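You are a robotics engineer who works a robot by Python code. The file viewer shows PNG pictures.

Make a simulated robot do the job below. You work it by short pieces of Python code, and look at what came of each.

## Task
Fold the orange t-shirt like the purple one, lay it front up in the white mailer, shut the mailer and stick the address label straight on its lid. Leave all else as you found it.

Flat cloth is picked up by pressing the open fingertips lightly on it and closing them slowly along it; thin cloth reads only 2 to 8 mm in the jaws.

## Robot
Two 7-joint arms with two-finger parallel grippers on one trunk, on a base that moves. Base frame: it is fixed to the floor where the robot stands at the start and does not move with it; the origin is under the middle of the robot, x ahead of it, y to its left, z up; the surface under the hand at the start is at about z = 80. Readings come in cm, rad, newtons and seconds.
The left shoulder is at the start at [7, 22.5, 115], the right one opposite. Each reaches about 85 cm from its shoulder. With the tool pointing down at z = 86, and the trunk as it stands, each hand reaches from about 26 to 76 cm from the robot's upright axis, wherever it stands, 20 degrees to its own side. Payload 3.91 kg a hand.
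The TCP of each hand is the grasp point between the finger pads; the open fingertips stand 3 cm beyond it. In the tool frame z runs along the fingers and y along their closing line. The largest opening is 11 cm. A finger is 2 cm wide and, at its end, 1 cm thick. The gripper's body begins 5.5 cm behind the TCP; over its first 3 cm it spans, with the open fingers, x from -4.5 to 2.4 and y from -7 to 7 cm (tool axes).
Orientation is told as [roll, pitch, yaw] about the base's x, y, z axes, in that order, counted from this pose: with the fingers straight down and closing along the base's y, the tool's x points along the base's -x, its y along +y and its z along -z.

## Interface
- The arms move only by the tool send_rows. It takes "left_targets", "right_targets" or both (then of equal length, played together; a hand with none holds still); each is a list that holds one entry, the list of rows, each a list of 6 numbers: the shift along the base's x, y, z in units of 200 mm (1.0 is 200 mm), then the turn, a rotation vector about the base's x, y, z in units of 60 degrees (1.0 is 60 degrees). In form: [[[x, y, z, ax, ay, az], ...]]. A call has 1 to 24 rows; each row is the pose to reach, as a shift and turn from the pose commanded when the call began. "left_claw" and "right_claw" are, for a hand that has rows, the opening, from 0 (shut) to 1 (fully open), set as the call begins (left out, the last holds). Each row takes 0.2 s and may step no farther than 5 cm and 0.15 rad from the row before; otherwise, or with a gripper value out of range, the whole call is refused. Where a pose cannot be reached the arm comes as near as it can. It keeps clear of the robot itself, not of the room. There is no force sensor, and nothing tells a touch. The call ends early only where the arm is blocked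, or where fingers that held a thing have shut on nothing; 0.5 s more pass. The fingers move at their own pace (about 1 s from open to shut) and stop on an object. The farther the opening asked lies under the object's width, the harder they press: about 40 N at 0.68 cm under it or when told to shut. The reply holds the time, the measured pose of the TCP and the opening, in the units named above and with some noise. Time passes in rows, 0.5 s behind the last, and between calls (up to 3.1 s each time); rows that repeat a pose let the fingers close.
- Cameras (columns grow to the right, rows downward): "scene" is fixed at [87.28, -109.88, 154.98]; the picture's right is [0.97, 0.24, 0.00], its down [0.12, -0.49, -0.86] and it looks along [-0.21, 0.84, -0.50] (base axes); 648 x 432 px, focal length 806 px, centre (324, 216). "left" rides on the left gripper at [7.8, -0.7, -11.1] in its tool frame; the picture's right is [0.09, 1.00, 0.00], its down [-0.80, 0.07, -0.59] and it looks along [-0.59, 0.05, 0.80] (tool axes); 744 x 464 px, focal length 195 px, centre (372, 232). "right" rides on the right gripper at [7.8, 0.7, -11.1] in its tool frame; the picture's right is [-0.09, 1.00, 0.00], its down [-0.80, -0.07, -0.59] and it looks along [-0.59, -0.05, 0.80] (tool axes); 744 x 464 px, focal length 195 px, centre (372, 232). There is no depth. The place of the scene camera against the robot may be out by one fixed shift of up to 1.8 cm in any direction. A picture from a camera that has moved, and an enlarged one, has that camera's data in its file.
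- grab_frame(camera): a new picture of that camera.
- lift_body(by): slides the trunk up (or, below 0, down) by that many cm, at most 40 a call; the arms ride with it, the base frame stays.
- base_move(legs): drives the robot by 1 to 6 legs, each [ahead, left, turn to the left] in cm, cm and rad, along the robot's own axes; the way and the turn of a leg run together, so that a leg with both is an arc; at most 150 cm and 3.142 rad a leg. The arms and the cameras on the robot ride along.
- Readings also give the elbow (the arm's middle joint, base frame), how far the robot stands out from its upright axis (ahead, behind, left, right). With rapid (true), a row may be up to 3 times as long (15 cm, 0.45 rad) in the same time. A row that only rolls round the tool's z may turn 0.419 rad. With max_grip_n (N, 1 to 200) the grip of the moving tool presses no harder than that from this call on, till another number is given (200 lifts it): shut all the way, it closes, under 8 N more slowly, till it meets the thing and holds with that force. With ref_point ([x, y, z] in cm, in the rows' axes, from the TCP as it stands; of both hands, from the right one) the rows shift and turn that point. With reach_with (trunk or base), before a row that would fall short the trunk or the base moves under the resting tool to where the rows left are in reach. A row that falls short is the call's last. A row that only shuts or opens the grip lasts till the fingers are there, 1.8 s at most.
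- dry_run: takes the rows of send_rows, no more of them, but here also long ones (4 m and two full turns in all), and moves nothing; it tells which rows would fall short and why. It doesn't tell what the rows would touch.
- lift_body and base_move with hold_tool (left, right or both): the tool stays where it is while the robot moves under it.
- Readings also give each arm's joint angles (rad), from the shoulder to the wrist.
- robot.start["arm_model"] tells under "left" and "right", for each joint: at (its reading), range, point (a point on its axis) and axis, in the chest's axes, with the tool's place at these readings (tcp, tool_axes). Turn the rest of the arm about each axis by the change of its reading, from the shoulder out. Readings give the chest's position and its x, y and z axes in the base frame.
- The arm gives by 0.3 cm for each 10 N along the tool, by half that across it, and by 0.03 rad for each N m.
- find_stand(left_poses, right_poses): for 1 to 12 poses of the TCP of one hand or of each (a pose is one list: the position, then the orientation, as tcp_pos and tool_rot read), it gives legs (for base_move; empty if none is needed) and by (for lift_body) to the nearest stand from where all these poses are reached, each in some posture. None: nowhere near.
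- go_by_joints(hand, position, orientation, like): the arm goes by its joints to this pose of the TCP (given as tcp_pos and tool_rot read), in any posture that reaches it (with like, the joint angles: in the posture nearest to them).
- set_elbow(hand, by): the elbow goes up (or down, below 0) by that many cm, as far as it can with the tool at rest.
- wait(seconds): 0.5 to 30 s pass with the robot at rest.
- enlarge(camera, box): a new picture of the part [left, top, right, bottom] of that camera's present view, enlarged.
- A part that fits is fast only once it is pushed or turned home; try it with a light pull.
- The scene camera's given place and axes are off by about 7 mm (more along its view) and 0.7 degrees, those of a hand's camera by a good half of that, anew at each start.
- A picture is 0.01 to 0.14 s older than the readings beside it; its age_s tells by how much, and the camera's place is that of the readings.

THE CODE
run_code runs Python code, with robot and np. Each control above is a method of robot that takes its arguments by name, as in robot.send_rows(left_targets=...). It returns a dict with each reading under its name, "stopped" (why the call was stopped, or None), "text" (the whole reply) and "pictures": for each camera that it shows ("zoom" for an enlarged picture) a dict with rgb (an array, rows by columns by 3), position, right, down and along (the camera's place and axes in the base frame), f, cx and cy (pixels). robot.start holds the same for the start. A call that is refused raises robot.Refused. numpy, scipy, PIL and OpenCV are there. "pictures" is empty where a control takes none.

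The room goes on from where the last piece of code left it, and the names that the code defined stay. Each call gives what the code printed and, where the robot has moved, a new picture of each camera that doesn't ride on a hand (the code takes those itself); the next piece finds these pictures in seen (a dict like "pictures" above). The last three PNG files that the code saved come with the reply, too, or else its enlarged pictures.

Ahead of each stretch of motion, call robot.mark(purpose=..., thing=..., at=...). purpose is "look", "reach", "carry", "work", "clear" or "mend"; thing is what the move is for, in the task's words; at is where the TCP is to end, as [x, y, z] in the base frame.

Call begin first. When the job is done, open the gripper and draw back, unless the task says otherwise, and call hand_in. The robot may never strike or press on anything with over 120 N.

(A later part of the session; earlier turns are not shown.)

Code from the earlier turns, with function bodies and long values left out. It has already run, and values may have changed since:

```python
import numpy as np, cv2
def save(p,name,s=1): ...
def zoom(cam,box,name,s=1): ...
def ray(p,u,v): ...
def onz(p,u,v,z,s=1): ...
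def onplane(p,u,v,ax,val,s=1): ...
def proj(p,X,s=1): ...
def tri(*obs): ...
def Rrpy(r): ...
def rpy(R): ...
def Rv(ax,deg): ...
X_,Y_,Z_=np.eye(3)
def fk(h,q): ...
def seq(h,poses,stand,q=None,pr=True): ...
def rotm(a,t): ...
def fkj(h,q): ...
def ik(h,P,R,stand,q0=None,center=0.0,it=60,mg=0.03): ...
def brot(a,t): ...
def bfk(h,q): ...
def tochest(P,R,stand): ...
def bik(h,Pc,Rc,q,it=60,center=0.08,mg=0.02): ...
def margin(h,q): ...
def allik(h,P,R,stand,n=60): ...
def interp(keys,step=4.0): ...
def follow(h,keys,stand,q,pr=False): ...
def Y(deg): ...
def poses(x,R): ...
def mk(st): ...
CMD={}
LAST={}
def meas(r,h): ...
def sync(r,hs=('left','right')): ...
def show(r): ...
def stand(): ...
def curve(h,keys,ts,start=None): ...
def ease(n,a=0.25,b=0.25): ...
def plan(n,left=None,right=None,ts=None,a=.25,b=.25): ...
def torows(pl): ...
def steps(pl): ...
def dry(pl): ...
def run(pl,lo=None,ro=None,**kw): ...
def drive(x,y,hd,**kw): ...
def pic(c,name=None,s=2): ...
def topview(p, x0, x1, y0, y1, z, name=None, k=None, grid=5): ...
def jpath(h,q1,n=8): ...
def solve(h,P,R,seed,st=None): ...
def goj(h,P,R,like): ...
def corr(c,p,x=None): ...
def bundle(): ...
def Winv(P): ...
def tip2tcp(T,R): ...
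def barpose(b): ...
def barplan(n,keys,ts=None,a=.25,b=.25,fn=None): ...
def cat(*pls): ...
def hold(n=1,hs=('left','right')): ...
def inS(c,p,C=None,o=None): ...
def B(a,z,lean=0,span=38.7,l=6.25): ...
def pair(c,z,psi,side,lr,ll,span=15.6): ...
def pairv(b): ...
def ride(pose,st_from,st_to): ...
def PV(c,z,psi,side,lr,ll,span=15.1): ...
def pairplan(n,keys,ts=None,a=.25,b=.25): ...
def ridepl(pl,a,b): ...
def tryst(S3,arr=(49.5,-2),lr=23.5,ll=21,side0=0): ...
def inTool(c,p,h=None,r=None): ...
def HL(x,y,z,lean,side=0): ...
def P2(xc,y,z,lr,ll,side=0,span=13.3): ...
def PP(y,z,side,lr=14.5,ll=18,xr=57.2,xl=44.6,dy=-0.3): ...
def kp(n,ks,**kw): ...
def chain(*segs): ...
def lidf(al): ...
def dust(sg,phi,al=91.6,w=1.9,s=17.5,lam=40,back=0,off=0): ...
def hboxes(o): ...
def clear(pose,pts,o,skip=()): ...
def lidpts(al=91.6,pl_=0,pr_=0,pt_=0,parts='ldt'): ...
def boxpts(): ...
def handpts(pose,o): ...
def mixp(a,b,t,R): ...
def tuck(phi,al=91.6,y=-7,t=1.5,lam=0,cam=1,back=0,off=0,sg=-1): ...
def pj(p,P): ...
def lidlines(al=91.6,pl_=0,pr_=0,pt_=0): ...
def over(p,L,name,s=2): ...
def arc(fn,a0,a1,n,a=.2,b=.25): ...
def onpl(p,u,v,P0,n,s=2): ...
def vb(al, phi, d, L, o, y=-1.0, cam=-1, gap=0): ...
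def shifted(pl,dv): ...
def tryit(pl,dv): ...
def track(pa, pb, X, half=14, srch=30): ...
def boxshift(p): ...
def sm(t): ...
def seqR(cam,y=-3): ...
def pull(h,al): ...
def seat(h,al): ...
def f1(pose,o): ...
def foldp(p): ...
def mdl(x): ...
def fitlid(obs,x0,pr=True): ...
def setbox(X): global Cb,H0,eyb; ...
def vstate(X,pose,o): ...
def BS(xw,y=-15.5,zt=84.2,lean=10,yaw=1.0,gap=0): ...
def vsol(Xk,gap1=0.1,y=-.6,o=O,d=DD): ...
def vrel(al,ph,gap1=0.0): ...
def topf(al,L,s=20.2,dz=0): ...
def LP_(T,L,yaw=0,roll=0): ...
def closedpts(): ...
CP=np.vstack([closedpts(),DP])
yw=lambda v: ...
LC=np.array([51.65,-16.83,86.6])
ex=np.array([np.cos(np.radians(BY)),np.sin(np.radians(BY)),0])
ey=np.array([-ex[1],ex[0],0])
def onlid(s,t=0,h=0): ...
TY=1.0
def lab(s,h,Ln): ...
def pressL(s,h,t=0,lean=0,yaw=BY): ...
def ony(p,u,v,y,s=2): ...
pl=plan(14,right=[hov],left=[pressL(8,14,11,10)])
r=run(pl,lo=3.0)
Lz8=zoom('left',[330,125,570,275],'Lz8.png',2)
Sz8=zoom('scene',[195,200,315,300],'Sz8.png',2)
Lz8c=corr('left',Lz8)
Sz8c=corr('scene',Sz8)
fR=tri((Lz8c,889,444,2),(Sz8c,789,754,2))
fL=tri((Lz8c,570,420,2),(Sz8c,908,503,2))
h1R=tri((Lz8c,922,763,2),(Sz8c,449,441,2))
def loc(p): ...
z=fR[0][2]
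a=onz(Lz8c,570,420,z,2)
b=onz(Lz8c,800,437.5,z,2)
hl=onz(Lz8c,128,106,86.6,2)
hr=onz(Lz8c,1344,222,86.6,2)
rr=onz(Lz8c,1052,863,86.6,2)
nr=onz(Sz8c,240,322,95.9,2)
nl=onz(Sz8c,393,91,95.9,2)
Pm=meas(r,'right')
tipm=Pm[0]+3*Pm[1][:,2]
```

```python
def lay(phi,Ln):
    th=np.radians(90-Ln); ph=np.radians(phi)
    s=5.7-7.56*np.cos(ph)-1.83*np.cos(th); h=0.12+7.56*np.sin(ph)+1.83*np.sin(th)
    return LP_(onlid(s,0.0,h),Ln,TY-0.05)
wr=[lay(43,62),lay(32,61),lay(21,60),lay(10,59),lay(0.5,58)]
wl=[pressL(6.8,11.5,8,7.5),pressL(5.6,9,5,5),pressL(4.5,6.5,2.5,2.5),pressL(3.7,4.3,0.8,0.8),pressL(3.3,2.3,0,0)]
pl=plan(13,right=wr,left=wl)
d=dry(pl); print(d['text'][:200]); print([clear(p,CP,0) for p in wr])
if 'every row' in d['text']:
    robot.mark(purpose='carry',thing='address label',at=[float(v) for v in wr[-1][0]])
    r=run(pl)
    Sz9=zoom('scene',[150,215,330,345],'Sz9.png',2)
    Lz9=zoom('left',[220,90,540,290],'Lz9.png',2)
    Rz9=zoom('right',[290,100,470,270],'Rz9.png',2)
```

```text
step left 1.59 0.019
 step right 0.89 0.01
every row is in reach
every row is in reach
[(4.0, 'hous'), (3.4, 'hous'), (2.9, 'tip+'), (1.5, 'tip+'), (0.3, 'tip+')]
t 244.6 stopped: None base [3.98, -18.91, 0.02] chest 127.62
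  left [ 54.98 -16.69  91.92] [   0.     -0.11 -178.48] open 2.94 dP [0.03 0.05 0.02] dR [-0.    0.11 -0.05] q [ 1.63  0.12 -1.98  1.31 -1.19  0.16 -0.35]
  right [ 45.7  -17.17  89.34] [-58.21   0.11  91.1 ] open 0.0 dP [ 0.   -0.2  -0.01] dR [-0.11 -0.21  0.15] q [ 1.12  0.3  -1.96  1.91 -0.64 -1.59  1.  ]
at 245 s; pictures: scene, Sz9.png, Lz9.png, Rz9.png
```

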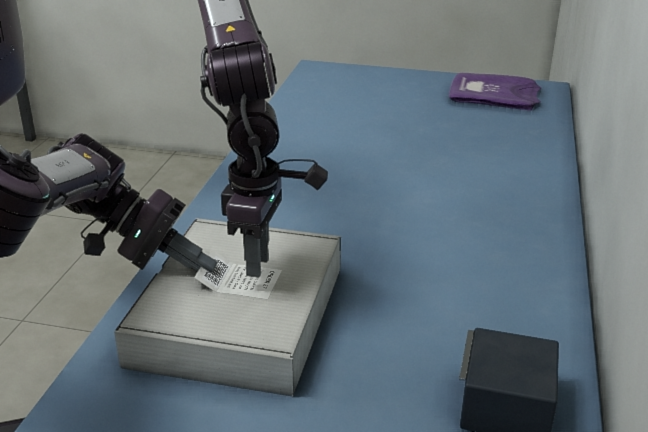

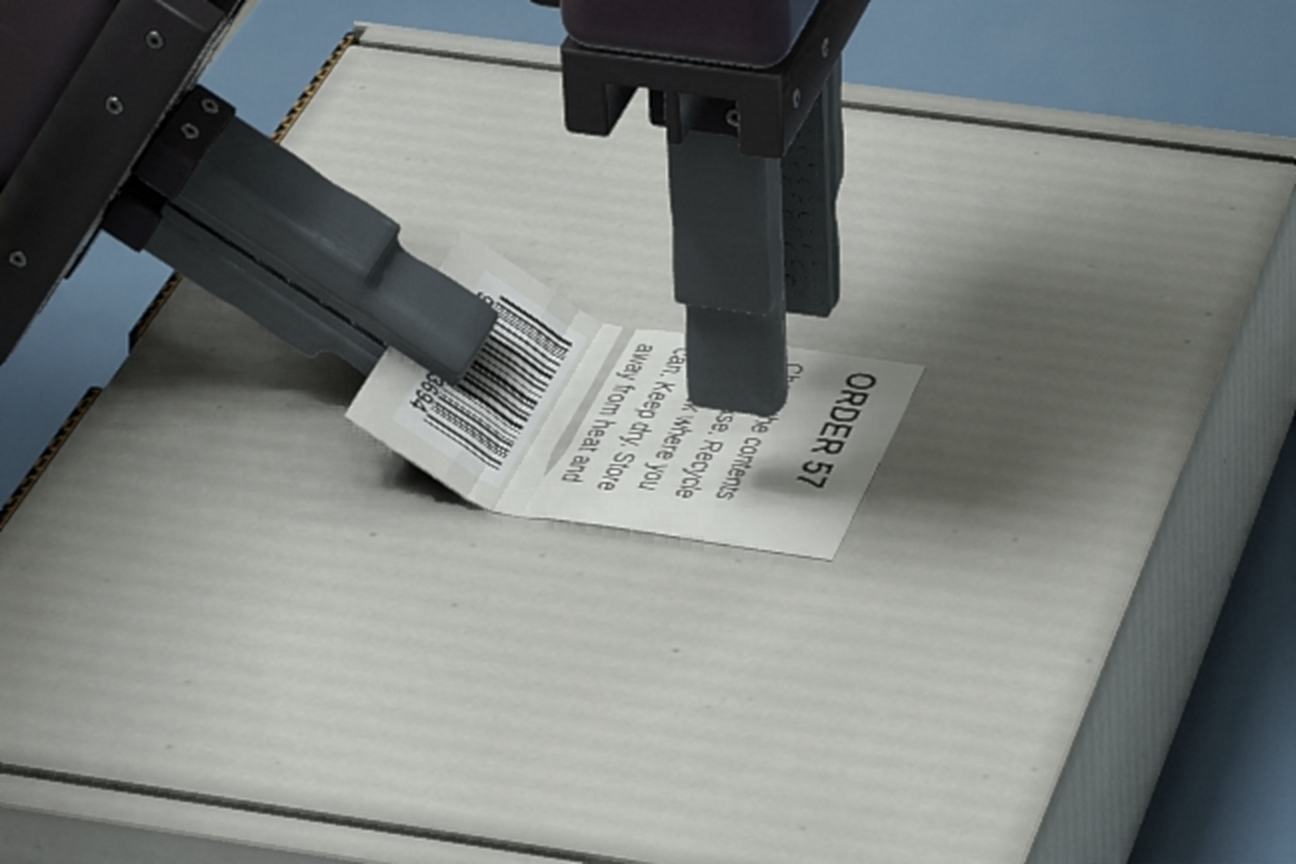

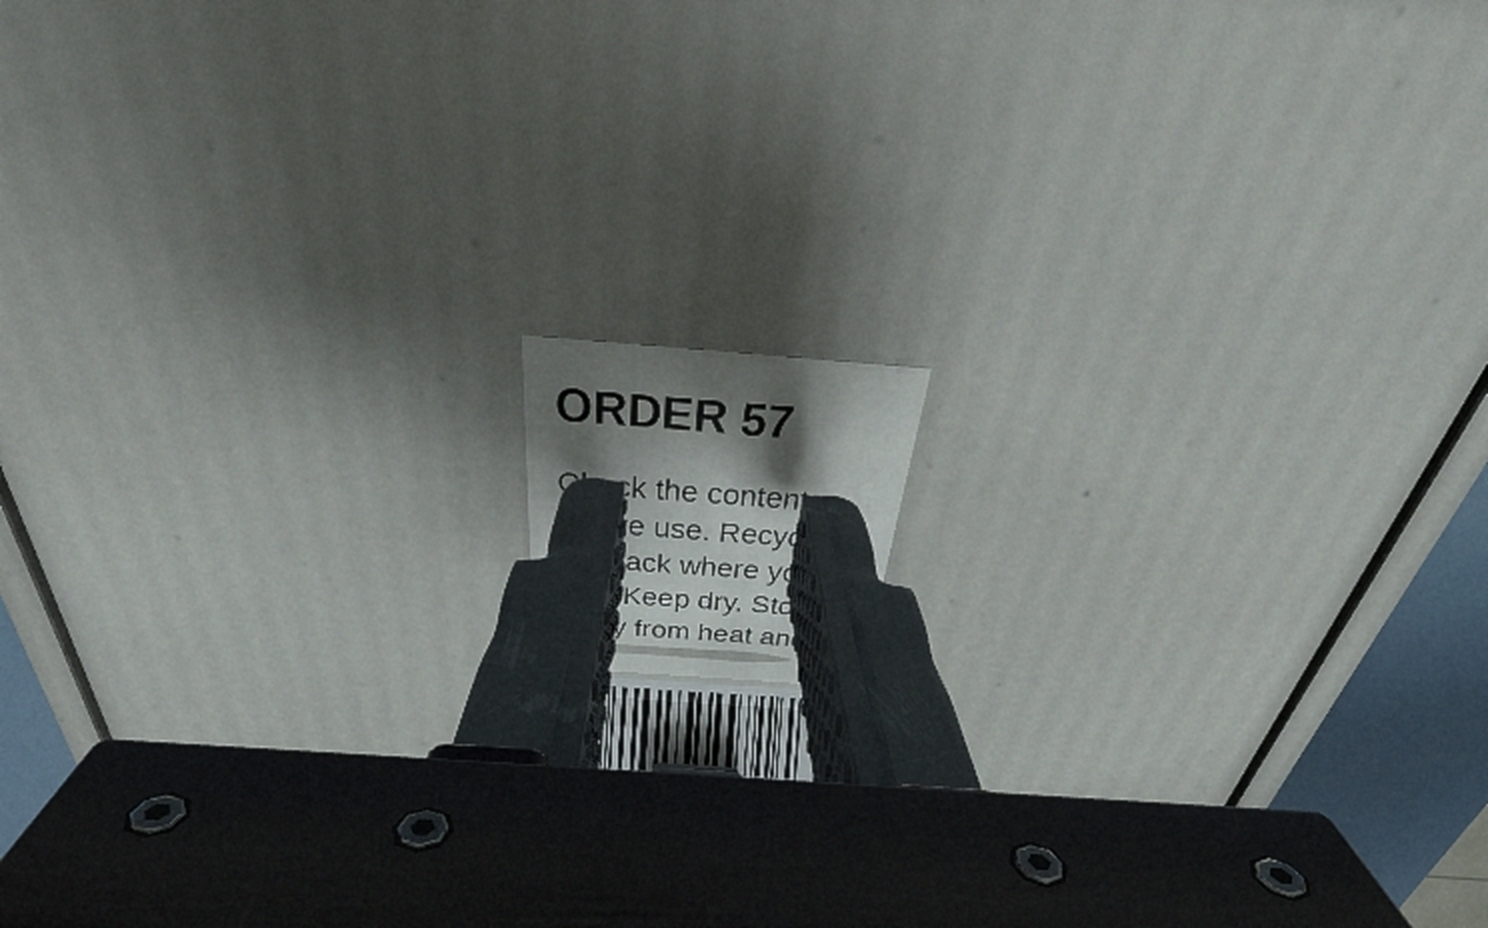

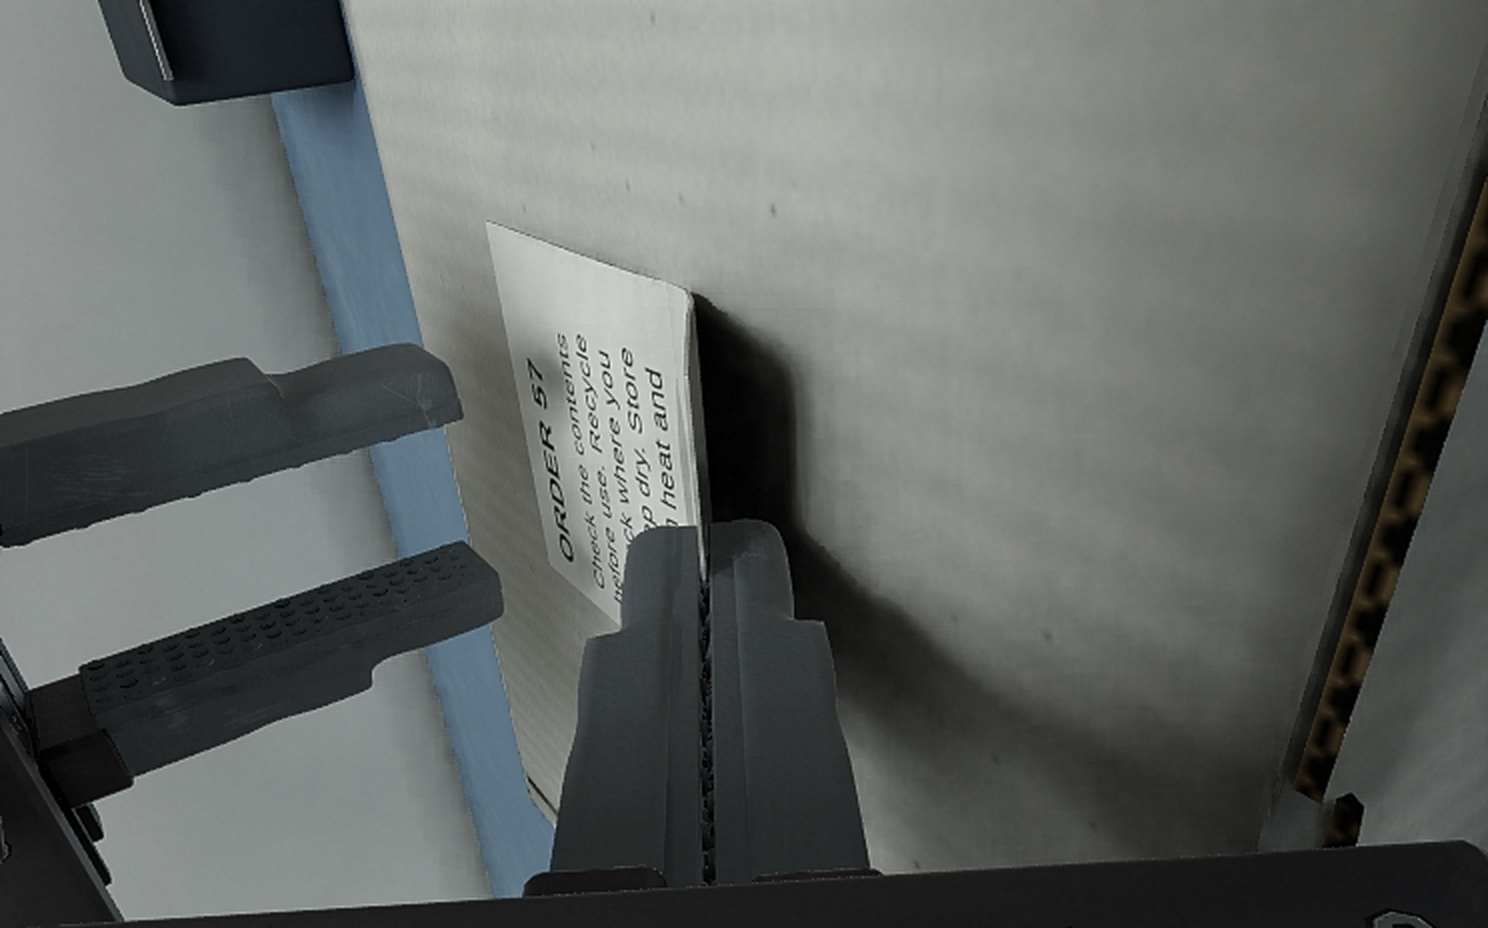

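```python
Lz9c=corr('left',Lz9); Sz9c=corr('scene',Sz9)
a=tri((Lz9c,523,336,2),(Sz9c,924,366,2)); b=tri((Lz9c,931,369,2),(Sz9c,832,560,2)); print(loc(a[0]),loc(b[0]),a[1],b[1],yw(a[0]-b[0])-90)
p=pressL(3.3,-0.4)
robot.mark(purpose='work',thing='address label',at=[float(v) for v in p[0]])
r=run(plan(5,left=[p],a=0.2,b=0.6))
Sz10=zoom('scene',[105,215,350,390],'Sz10.png',2)
Rz10=zoom('right',[290,100,470,270],'Rz10.png',2)
```

```text
[5.77 3.55 0.27] [ 5.73 -3.92  0.19] [0.05, 0.05] [0.06, 0.06] 1.3036949799985535
t 245.8 stopped: None base [3.98, -18.91, 0.02] chest 127.64
  left [ 54.91 -16.73  89.61] [   0.      0.   -178.48] open 2.94 dP [-0.04  0.01  0.41] dR [-0.    0.   -0.05] q [ 1.59  0.1  -2.01  1.27 -1.16  0.14 -0.37]
  right [ 45.7  -17.17  89.36] [-58.33   0.17  91.1 ] open 0.0 dP [ 0.   -0.2   0.01] dR [-0.17 -0.33  0.15] q [ 1.13  0.3  -1.96  1.91 -0.64 -1.59  1.01]
at 246 s; pictures: scene, Sz10.png, Rz10.png
```

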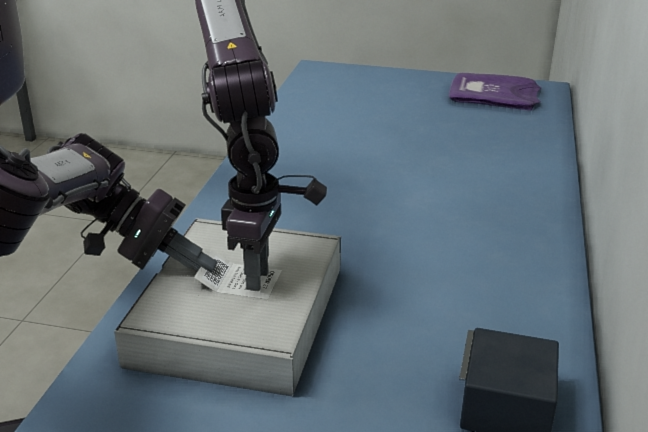

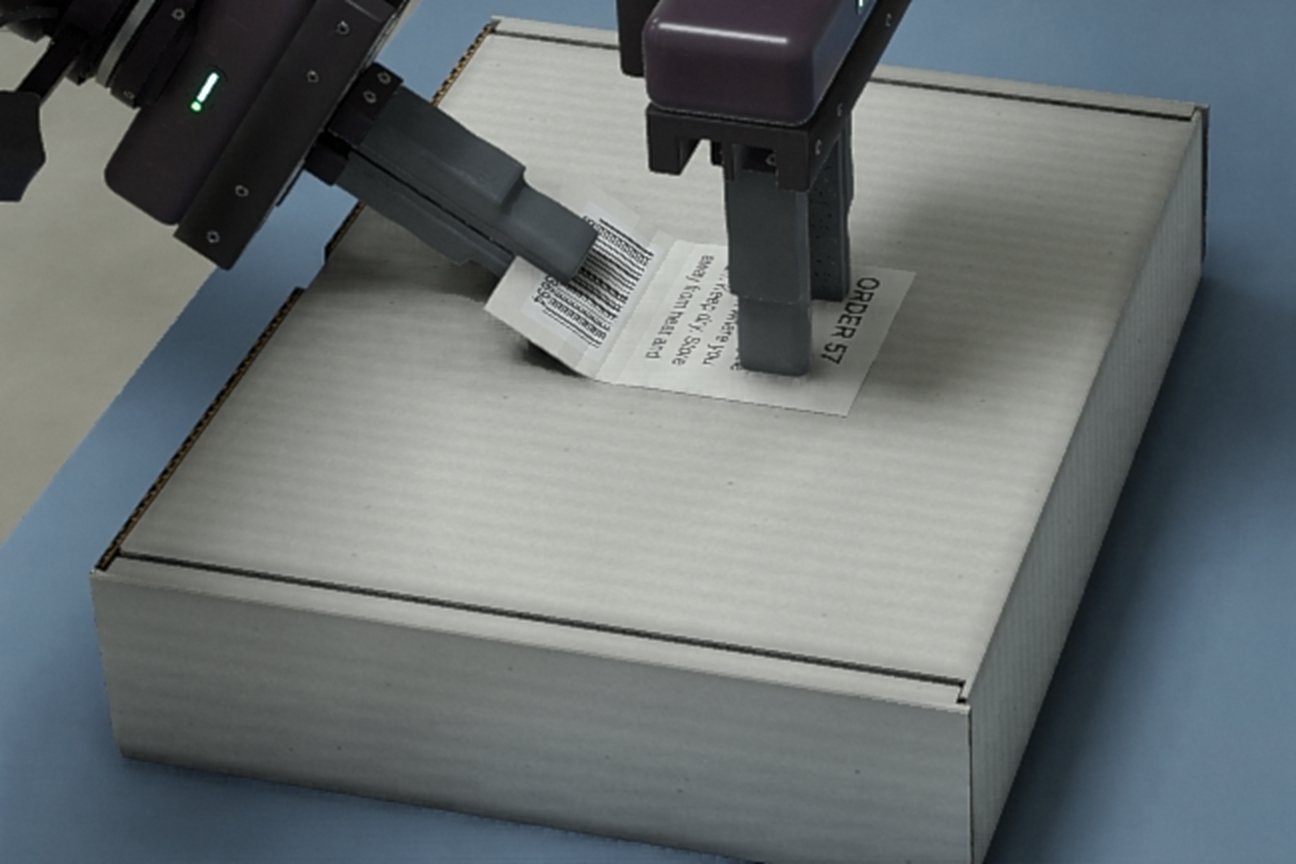

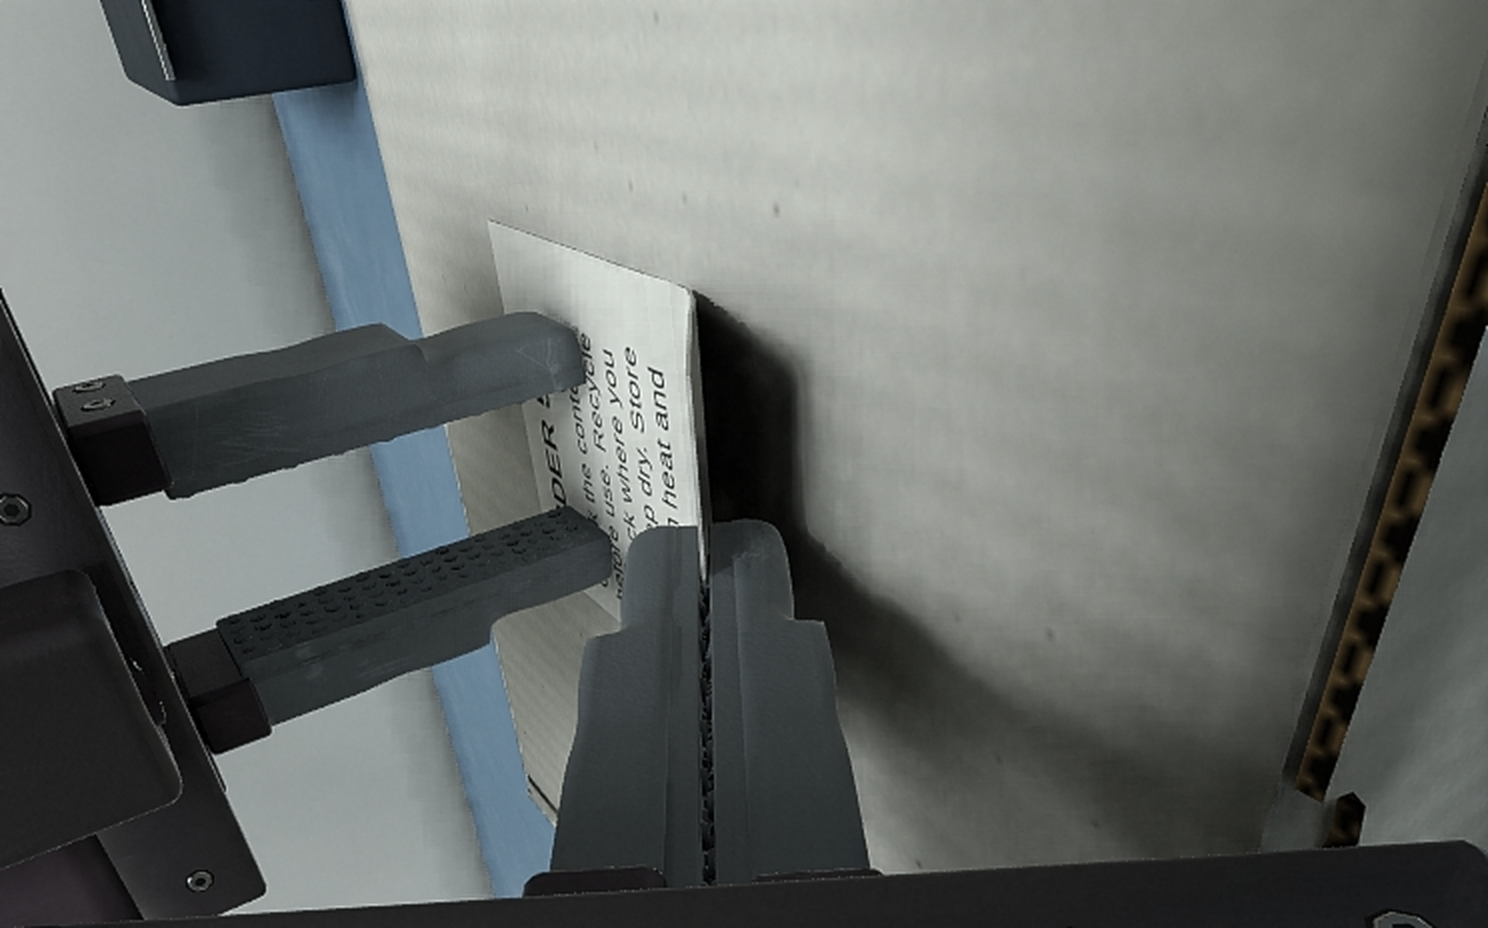

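```python
P0,R0=CMD['right']
zt=R0[:,2]; upv=-R0[:,1] if R0[2,1]<0 else R0[:,1]
pA=(P0+0.42*upv,R0)
pB=(pA[0]-3.2*zt,R0)
pC=LP_(np.array([40.5,-25.0,96.0]),50,0)
pl1=plan(3,right=[pA],a=0.5,b=0.3)
sv=CMD['right']; CMD['right']=pA
pl2=plan(11,right=[pB,pC],ts=np.array([0.42,1.0]))
CMD['right']=sv
pl=cat(pl1,pl2)
d=dry(pl); print(d['text'][:400])
print(type(pl), pl.keys() if hasattr(pl,'keys') else '')
for p in pl['right']: print(np.round(loc(p[0]+3*p[1][:,2]),2), clear(p,CP,1.3))
```

```text
step right 2.71 0.027
every row is in reach
every row is in reach
<class 'dict'> dict_keys(['right'])
[-3.36 -0.    1.24] (0.0, 'tip+')
[-3.26 -0.    1.4 ] (0.2, 'tip+')
[-3.19 -0.    1.51] (0.2, 'tip+')
[-3.36  0.    1.55] (0.3, 'tip+')
[-3.85  0.01  1.75] (0.4, 'tip+')
[-4.53  0.02  2.16] (0.8, 'tip+')
[-5.28  0.03  2.72] (1.3, 'tip+')
[-6.09  0.01  3.34] (2.0, 'tip+')
[-7.01 -0.55  4.12] (2.7, 'tip+')
[-8.   -1.75  5.14] (3.8, 'tip+')
[-9.06 -3.46  6.38] (5.1, 'tip+')
[-10.16  -5.49   7.78] (6.5, 'tip+')
[-11.03  -7.2    8.94] (7.7, 'tip+')
[-11.37  -7.86   9.4 ] (8.2, 'tip+')
at 246 s; pictures: scene
```

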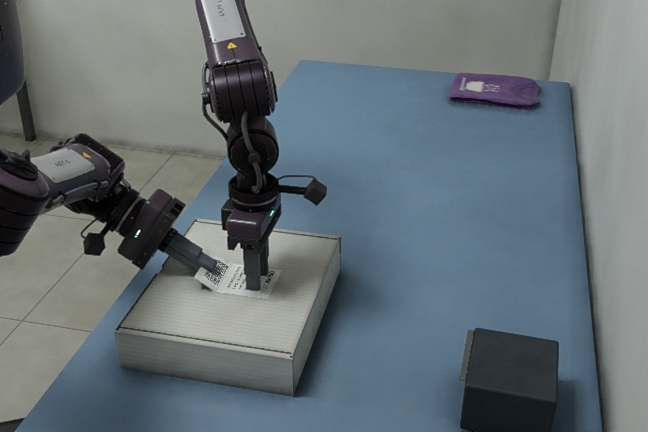

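```python
robot.mark(purpose='clear',thing='address label',at=[float(v) for v in pC[0]])
r=run(pl,ro=1.3)
Sz11=zoom('scene',[150,215,330,345],'Sz11.png',2)
Lz11=zoom('left',[220,90,540,290],'Lz11.png',2)
Rz11=pic('right','Rz11.png')
```

```text
t 250.1 stopped: None base [3.98, -18.91, 0.02] chest 127.62
  left [ 54.96 -16.71  89.47] [   0.      0.   -178.48] open 2.94 dP [0.01 0.03 0.27] dR [-0.    0.   -0.05] q [ 1.58  0.1  -2.01  1.27 -1.15  0.14 -0.37]
  right [ 38.23 -25.09  97.92] [-50.19   0.    90.18] open 1.29 dP [ 0.03 -0.09 -0.01] dR [ 0.   -0.19  0.18] q [ 0.78  0.75 -1.55  2.44 -0.57 -1.73  0.56]
at 250 s; pictures: scene, Sz11.png, Lz11.png, Rz11.png
```

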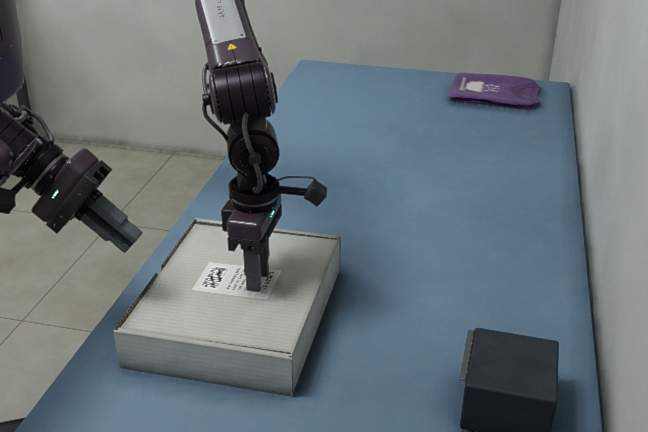

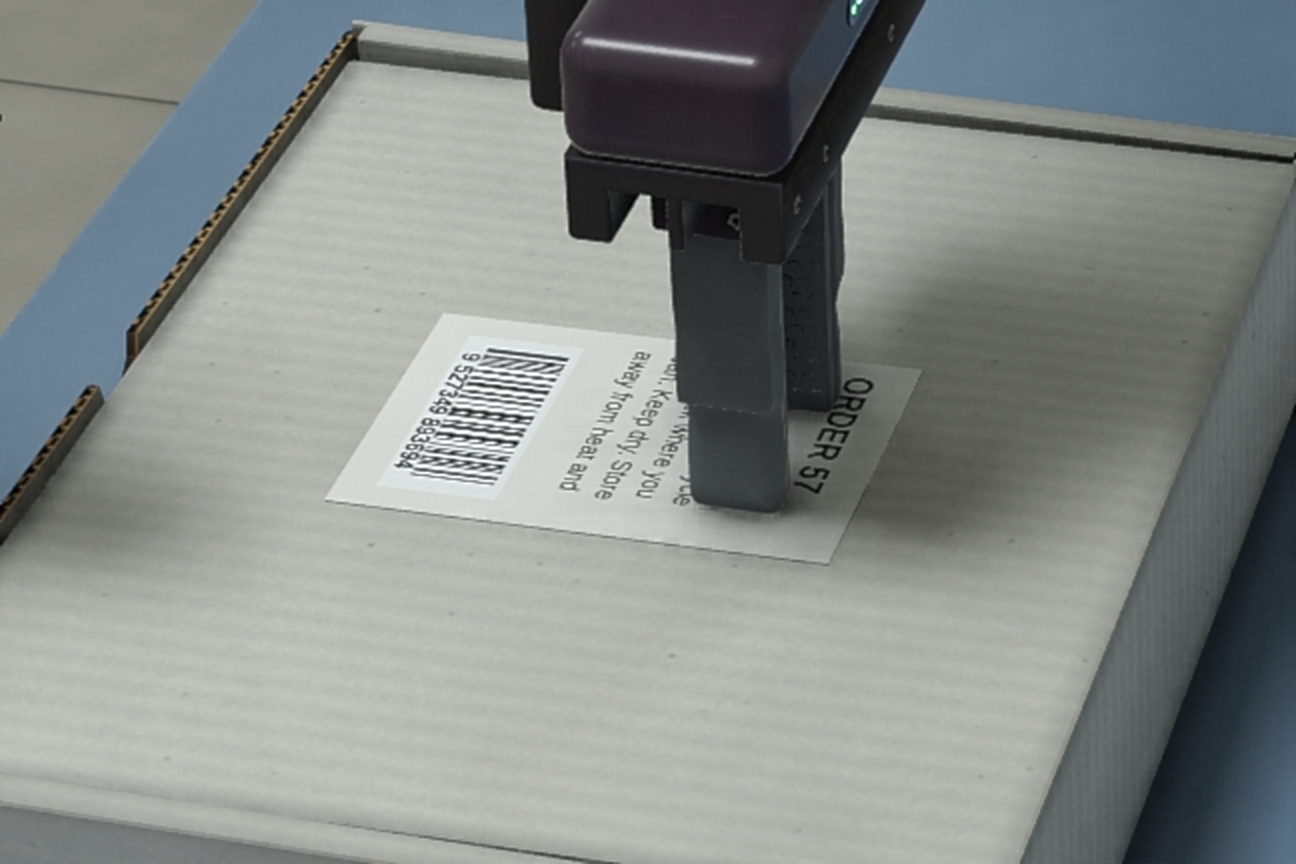

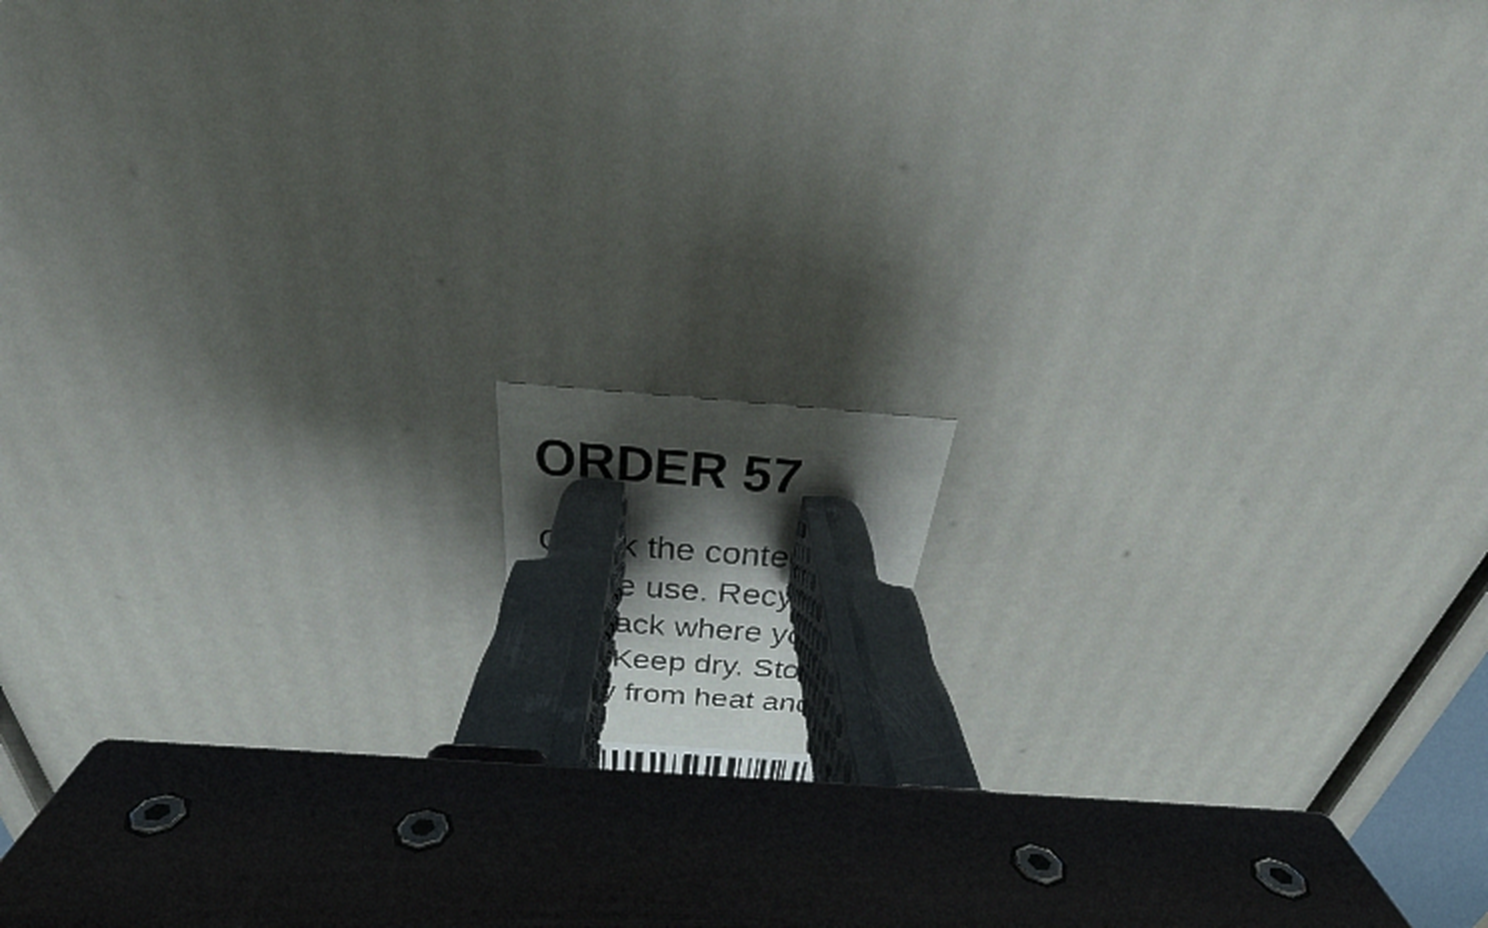

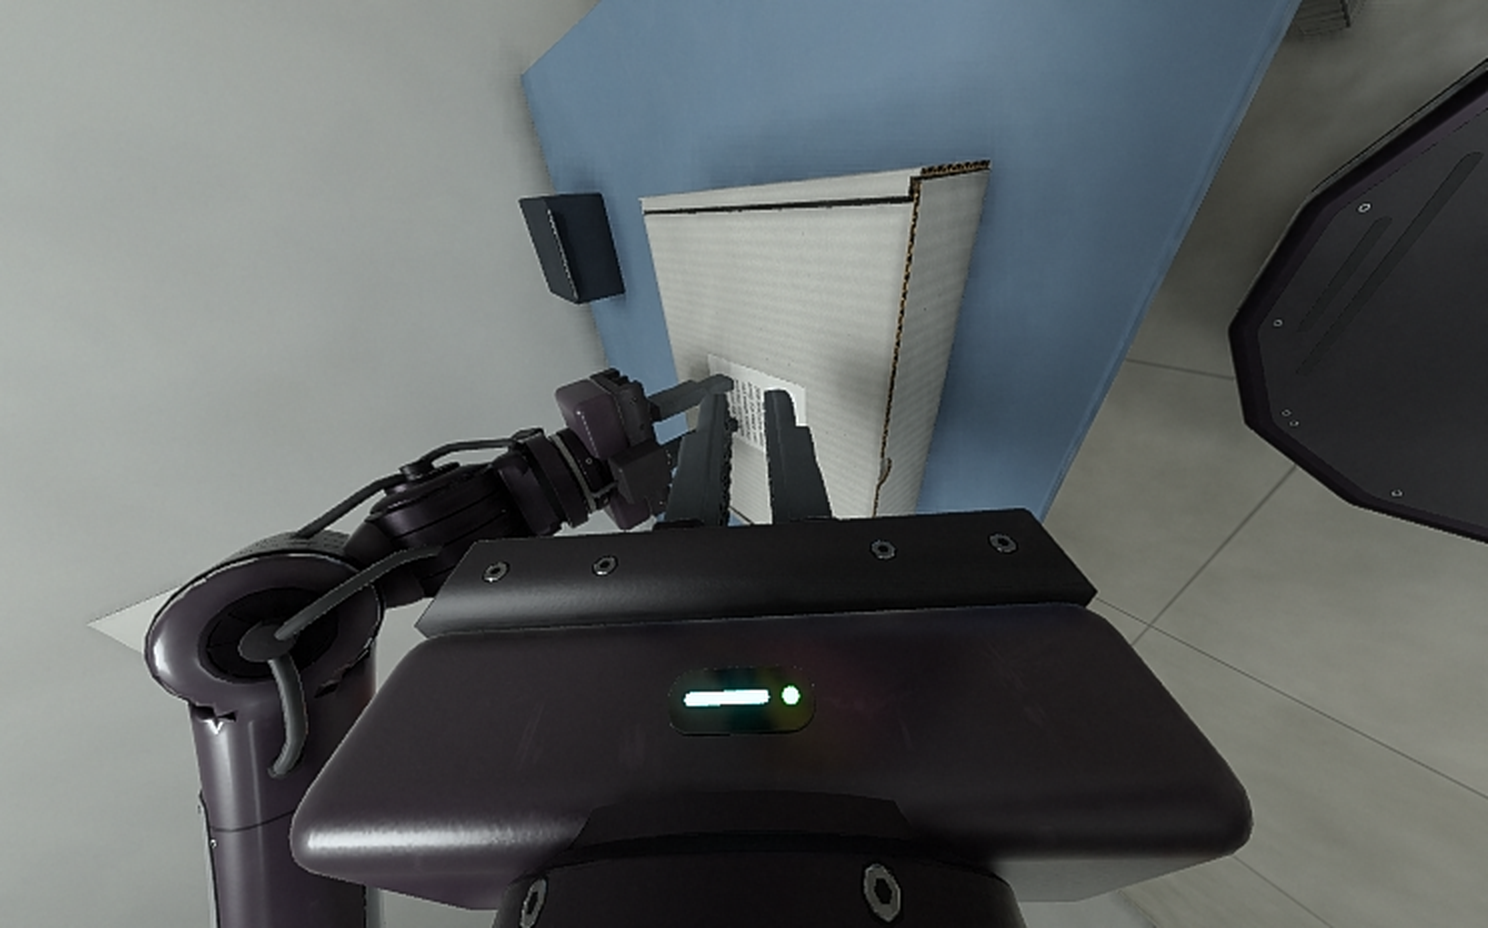

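```python
seq=[(3.3,0.5),(2.6,1.4),(0.7,1.4),(0,0.6),(0,-0.1),(0,-0.5),(0,-0.5),(0,-0.5),
     (0,0.5),(-0.8,1.4),(-3.0,1.4),(-3.8,0.6),(-3.8,-0.15),(-3.8,-0.58),(-3.8,-0.58)]
pl={'left':[pressL(s,h,-0.15*min(1,(3.3-s)/3.3)) for s,h in seq]}
d=dry(pl); print(d['text'][:300])
if 'every row' in d['text']:
    robot.mark(purpose='work',thing='address label',at=[float(v) for v in pl['left'][-1][0]])
    r=run(pl)
    Sz12=zoom('scene',[105,215,350,400],'Sz12.png',2)
    Lz12=zoom('left',[220,50,540,280],'Lz12.png',2)
```

```text
step left 2.2 0.0
every row is in reach
every row is in reach
t 253.3 stopped: None base [3.98, -18.91, 0.02] chest 127.54
  left [ 47.85 -17.07  89.33] [   0.      0.17 -178.48] open 2.94 dP [-0.01  0.01  0.31] dR [ 0.   -0.17 -0.05] q [ 1.59  0.19 -1.98  1.58 -1.16  0.01 -0.17]
  right [ 38.21 -25.11  97.88] [-50.19   0.    90.18] open 1.29 dP [ 0.01 -0.11 -0.05] dR [ 0.   -0.19  0.18] q [ 0.78  0.75 -1.55  2.44 -0.57 -1.73  0.56]
at 253 s; pictures: scene, Sz12.png, Lz12.png
```

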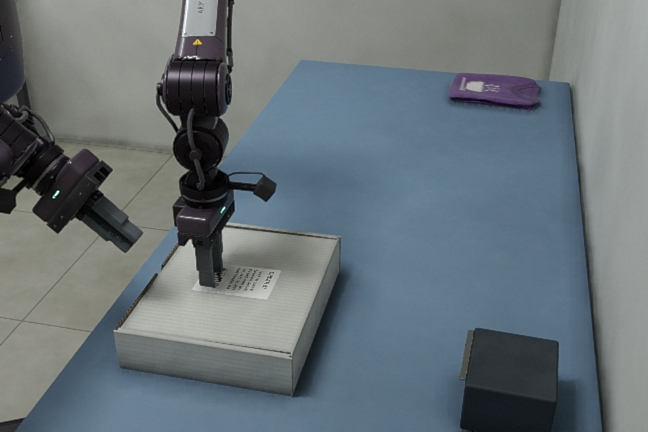

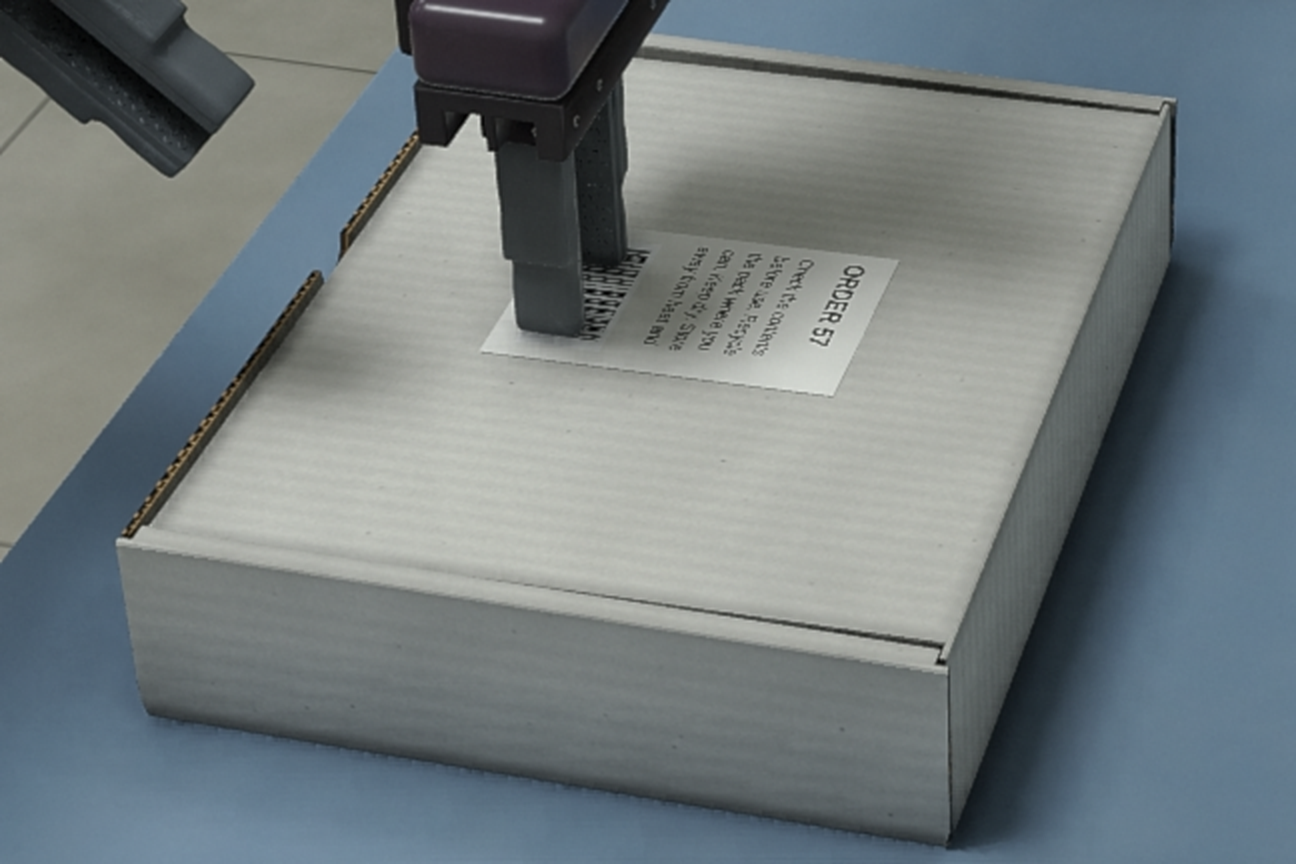

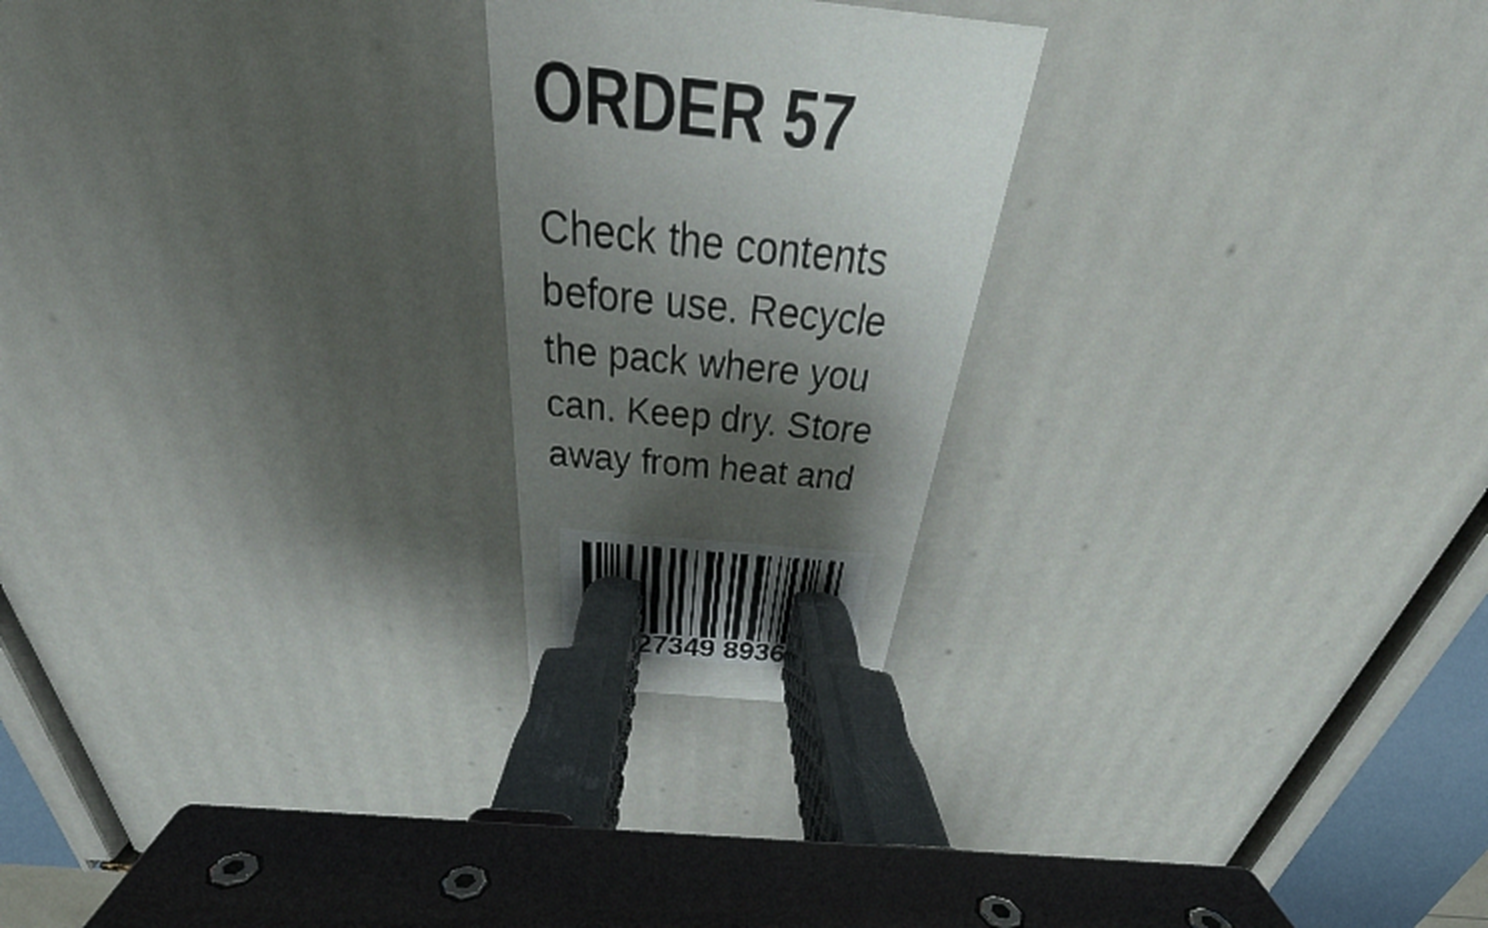

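```python
pL1=pressL(-3.8,4.0,-0.15); pL2=pressL(-8.5,20,15,5)
Pr=CMD['right']; pR2=LP_(np.array([39.5,-35.0,104.0]),42,0)
pR1=(Pr[0]+0.22*(pR2[0]-Pr[0]),Pr[1])
pl=plan(11,left=[pL1,pL2],right=[pR1,pR2],a=0.08,b=0.35)
d=dry(pl); print(d['text'][:400]); print([np.round(loc(p[0]+3*p[1][:,2]),1) for p in pl['left'][:4]])
if 'every row' in d['text']:
    robot.mark(purpose='clear',thing='address label',at=[float(v) for v in pL2[0]])
    r=run(pl,lo=11,ro=11)
    Sz13=zoom('scene',[100,205,355,400],'Sz13.png',2)
    L13=pic('left','L13.png'); R13=pic('right','R13.png')
```

```text
step left 3.42 0.011
 step right 1.74 0.018
right hand would fall short: row 2, 3, 4, 5, 6, 7, 8, 9, 10, 11 (row 2: the arm would meet the robot's body; short by 0.4 cm and 0.0 rad; the last pose is in reach with the trunk moved by 15.0 cm; with reach_with the robot looks for a place from which the rows are in reach)
right hand would fall short: row 2, 3, 4, 5, 6, 7, 8, 9, 10, 11 (row 2: the arm would meet the robot's body; short by 0.4 cm and 0.0 rad; the last pose is in reach with the trunk moved by 15.0 cm; with reach_with the robot looks for a place from which the rows are in reach)
[array([-3.8, -0.2,  1.5]), array([-3.8, -0.1,  4.3]), array([-3.9,  0.2,  6.8]), array([-4.1,  1.1,  9.2])]
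at 253 s; pictures: scene
```

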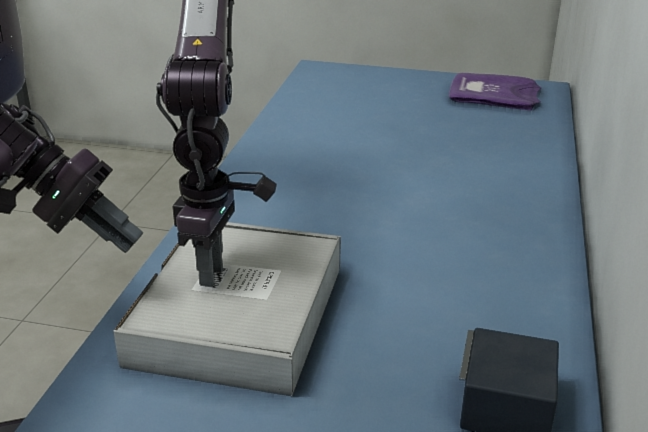

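```python
ok=False
for tp,ln in [((43,-38,102),40),((46,-40,102),35),((46,-42,100),30)]:
    pR2=LP_(np.array(tp,float),ln,0)
    pr=plan(11,right=[pR2])
    pl2={'left':pl['left'],'right':pr['right']}
    d=dry(pl2); print(tp,d['text'][:120])
    if 'every row' in d['text']: ok=True; break
if ok:
    print([clear(p,CP,11) for p in pl2['right'][:5]])
    robot.mark(purpose='clear',thing='address label',at=[float(v) for v in pL2[0]])
    r=run(pl2,lo=11,ro=11)
    Sz13=zoom('scene',[100,205,355,400],'Sz13.png',2)
    L13=pic('left','L13.png'); R13=pic('right','R13.png')
```

```text
step left 3.42 0.011
 step right 1.64 0.019
right hand would fall short: row 4, 5, 6, 7, 8, 9, 10, 11 (row 4: the arm would meet the robot's body; short by 0.5 cm and 0.0 rad; the last pose is in reach with the trunk moved by 10.0 cm; with reach_with the robot looks for a place from which the rows are in reach)
(43, -38, 102) right hand would fall short: row 4, 5, 6, 7, 8, 9, 10, 11 (row 4: the arm would meet the robot's body; short by 0.5 cm a
 step left 3.42 0.011
 step right 1.94 0.029
right hand would fall short: row 5, 6, 7, 8, 9, 10, 11 (row 5: joint 4, 5 at its end (1 is at the shoulder); short by 0.8 cm and 0.017 rad; another posture of the arm reaches the last pose; with reach_with the robot looks for a place from which the rows are in reach)
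(46, -40, 102) right hand would fall short: row 5, 6, 7, 8, 9, 10, 11 (row 5: joint 4, 5 at its end (1 is at the shoulder); short by 0.
 step left 3.42 0.011
 step right 2.08 0.039
right hand would fall short: row 7, 8, 9, 10, 11 (row 7: the arm would meet the robot's body; short by 2.2 cm and 0.035 rad; another posture of the arm reaches the last pose; with reach_with the robot looks for a place from which the rows are in reach)
(46, -42, 100) right hand would fall short: row 7, 8, 9, 10, 11 (row 7: the arm would meet the robot's body; short by 2.2 cm and 0.035
at 253 s; pictures: scene
```

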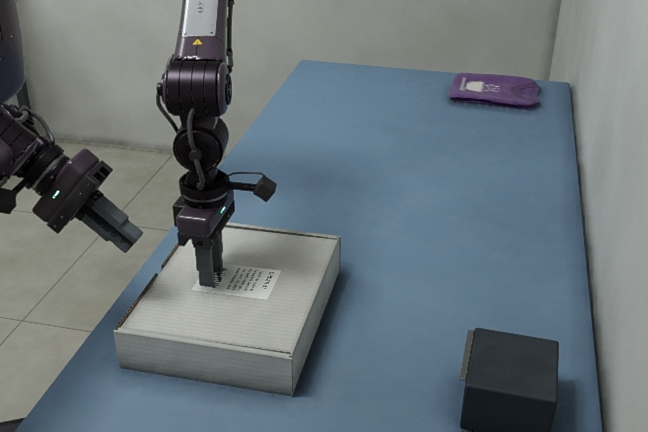

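```python
pL2=pressL(-6.0,13,9,4)
pl=plan(8,left=[pL1,pL2],a=0.08,b=0.35)
pl['right']=[CMD['right']]*len(pl['left'])
d=dry(pl); print(d['text'][:200]); print(clear(CMD['right'],CP,11),[np.round(loc(p[0]+3*p[1][:,2]),1) for p in pl['left'][:3]])
if 'every row' in d['text']:
    robot.mark(purpose='clear',thing='address label',at=[float(v) for v in pL2[0]+8*Z_])
    r=run(pl,lo=11,ro=11)
    r=robot.lift_body(by=8); print(r['stopped'],r['left_tcp_pos'],r['right_tcp_pos'],r['left_opening'],r['right_opening'])
    sync(r); LAST['r']=r
    Sz13=zoom('scene',[100,205,355,400],'Sz13.png',2)
    L13=pic('left','L13.png'); R13=pic('right','R13.png')
```

```text
step left 3.0 0.014
 step right 0.0 0.0
every row is in reach
every row is in reach
(5.9, 'tip+') [array([-3.8, -0.2,  1.6]), array([-3.8, -0.1,  4. ]), array([-3.9,  0.3,  6.2])]
t 255.4 stopped: None base [3.98, -18.91, 0.02] chest 127.46
  left [ 45.24  -8.03 102.64] [   0.      3.78 -178.48] open 10.96 dP [ 0.04 -0.03  0.05] dR [-0.01  0.22 -0.05] q [ 1.99  0.54 -1.99  2.05 -1.23  0.16 -0.09]
  right [ 38.27 -25.08  97.89] [-49.79  -0.23  90.3 ] open 10.99 dP [ 0.07 -0.08 -0.04] dR [0.23 0.21 0.3 ] q [ 0.77  0.76 -1.53  2.45 -0.56 -1.72  0.54]
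None [45.27, -7.94, 110.54] [38.34, -25.09, 105.81] 10.96 10.99
at 257 s; pictures: scene, Sz13.png, L13.png, R13.png
```

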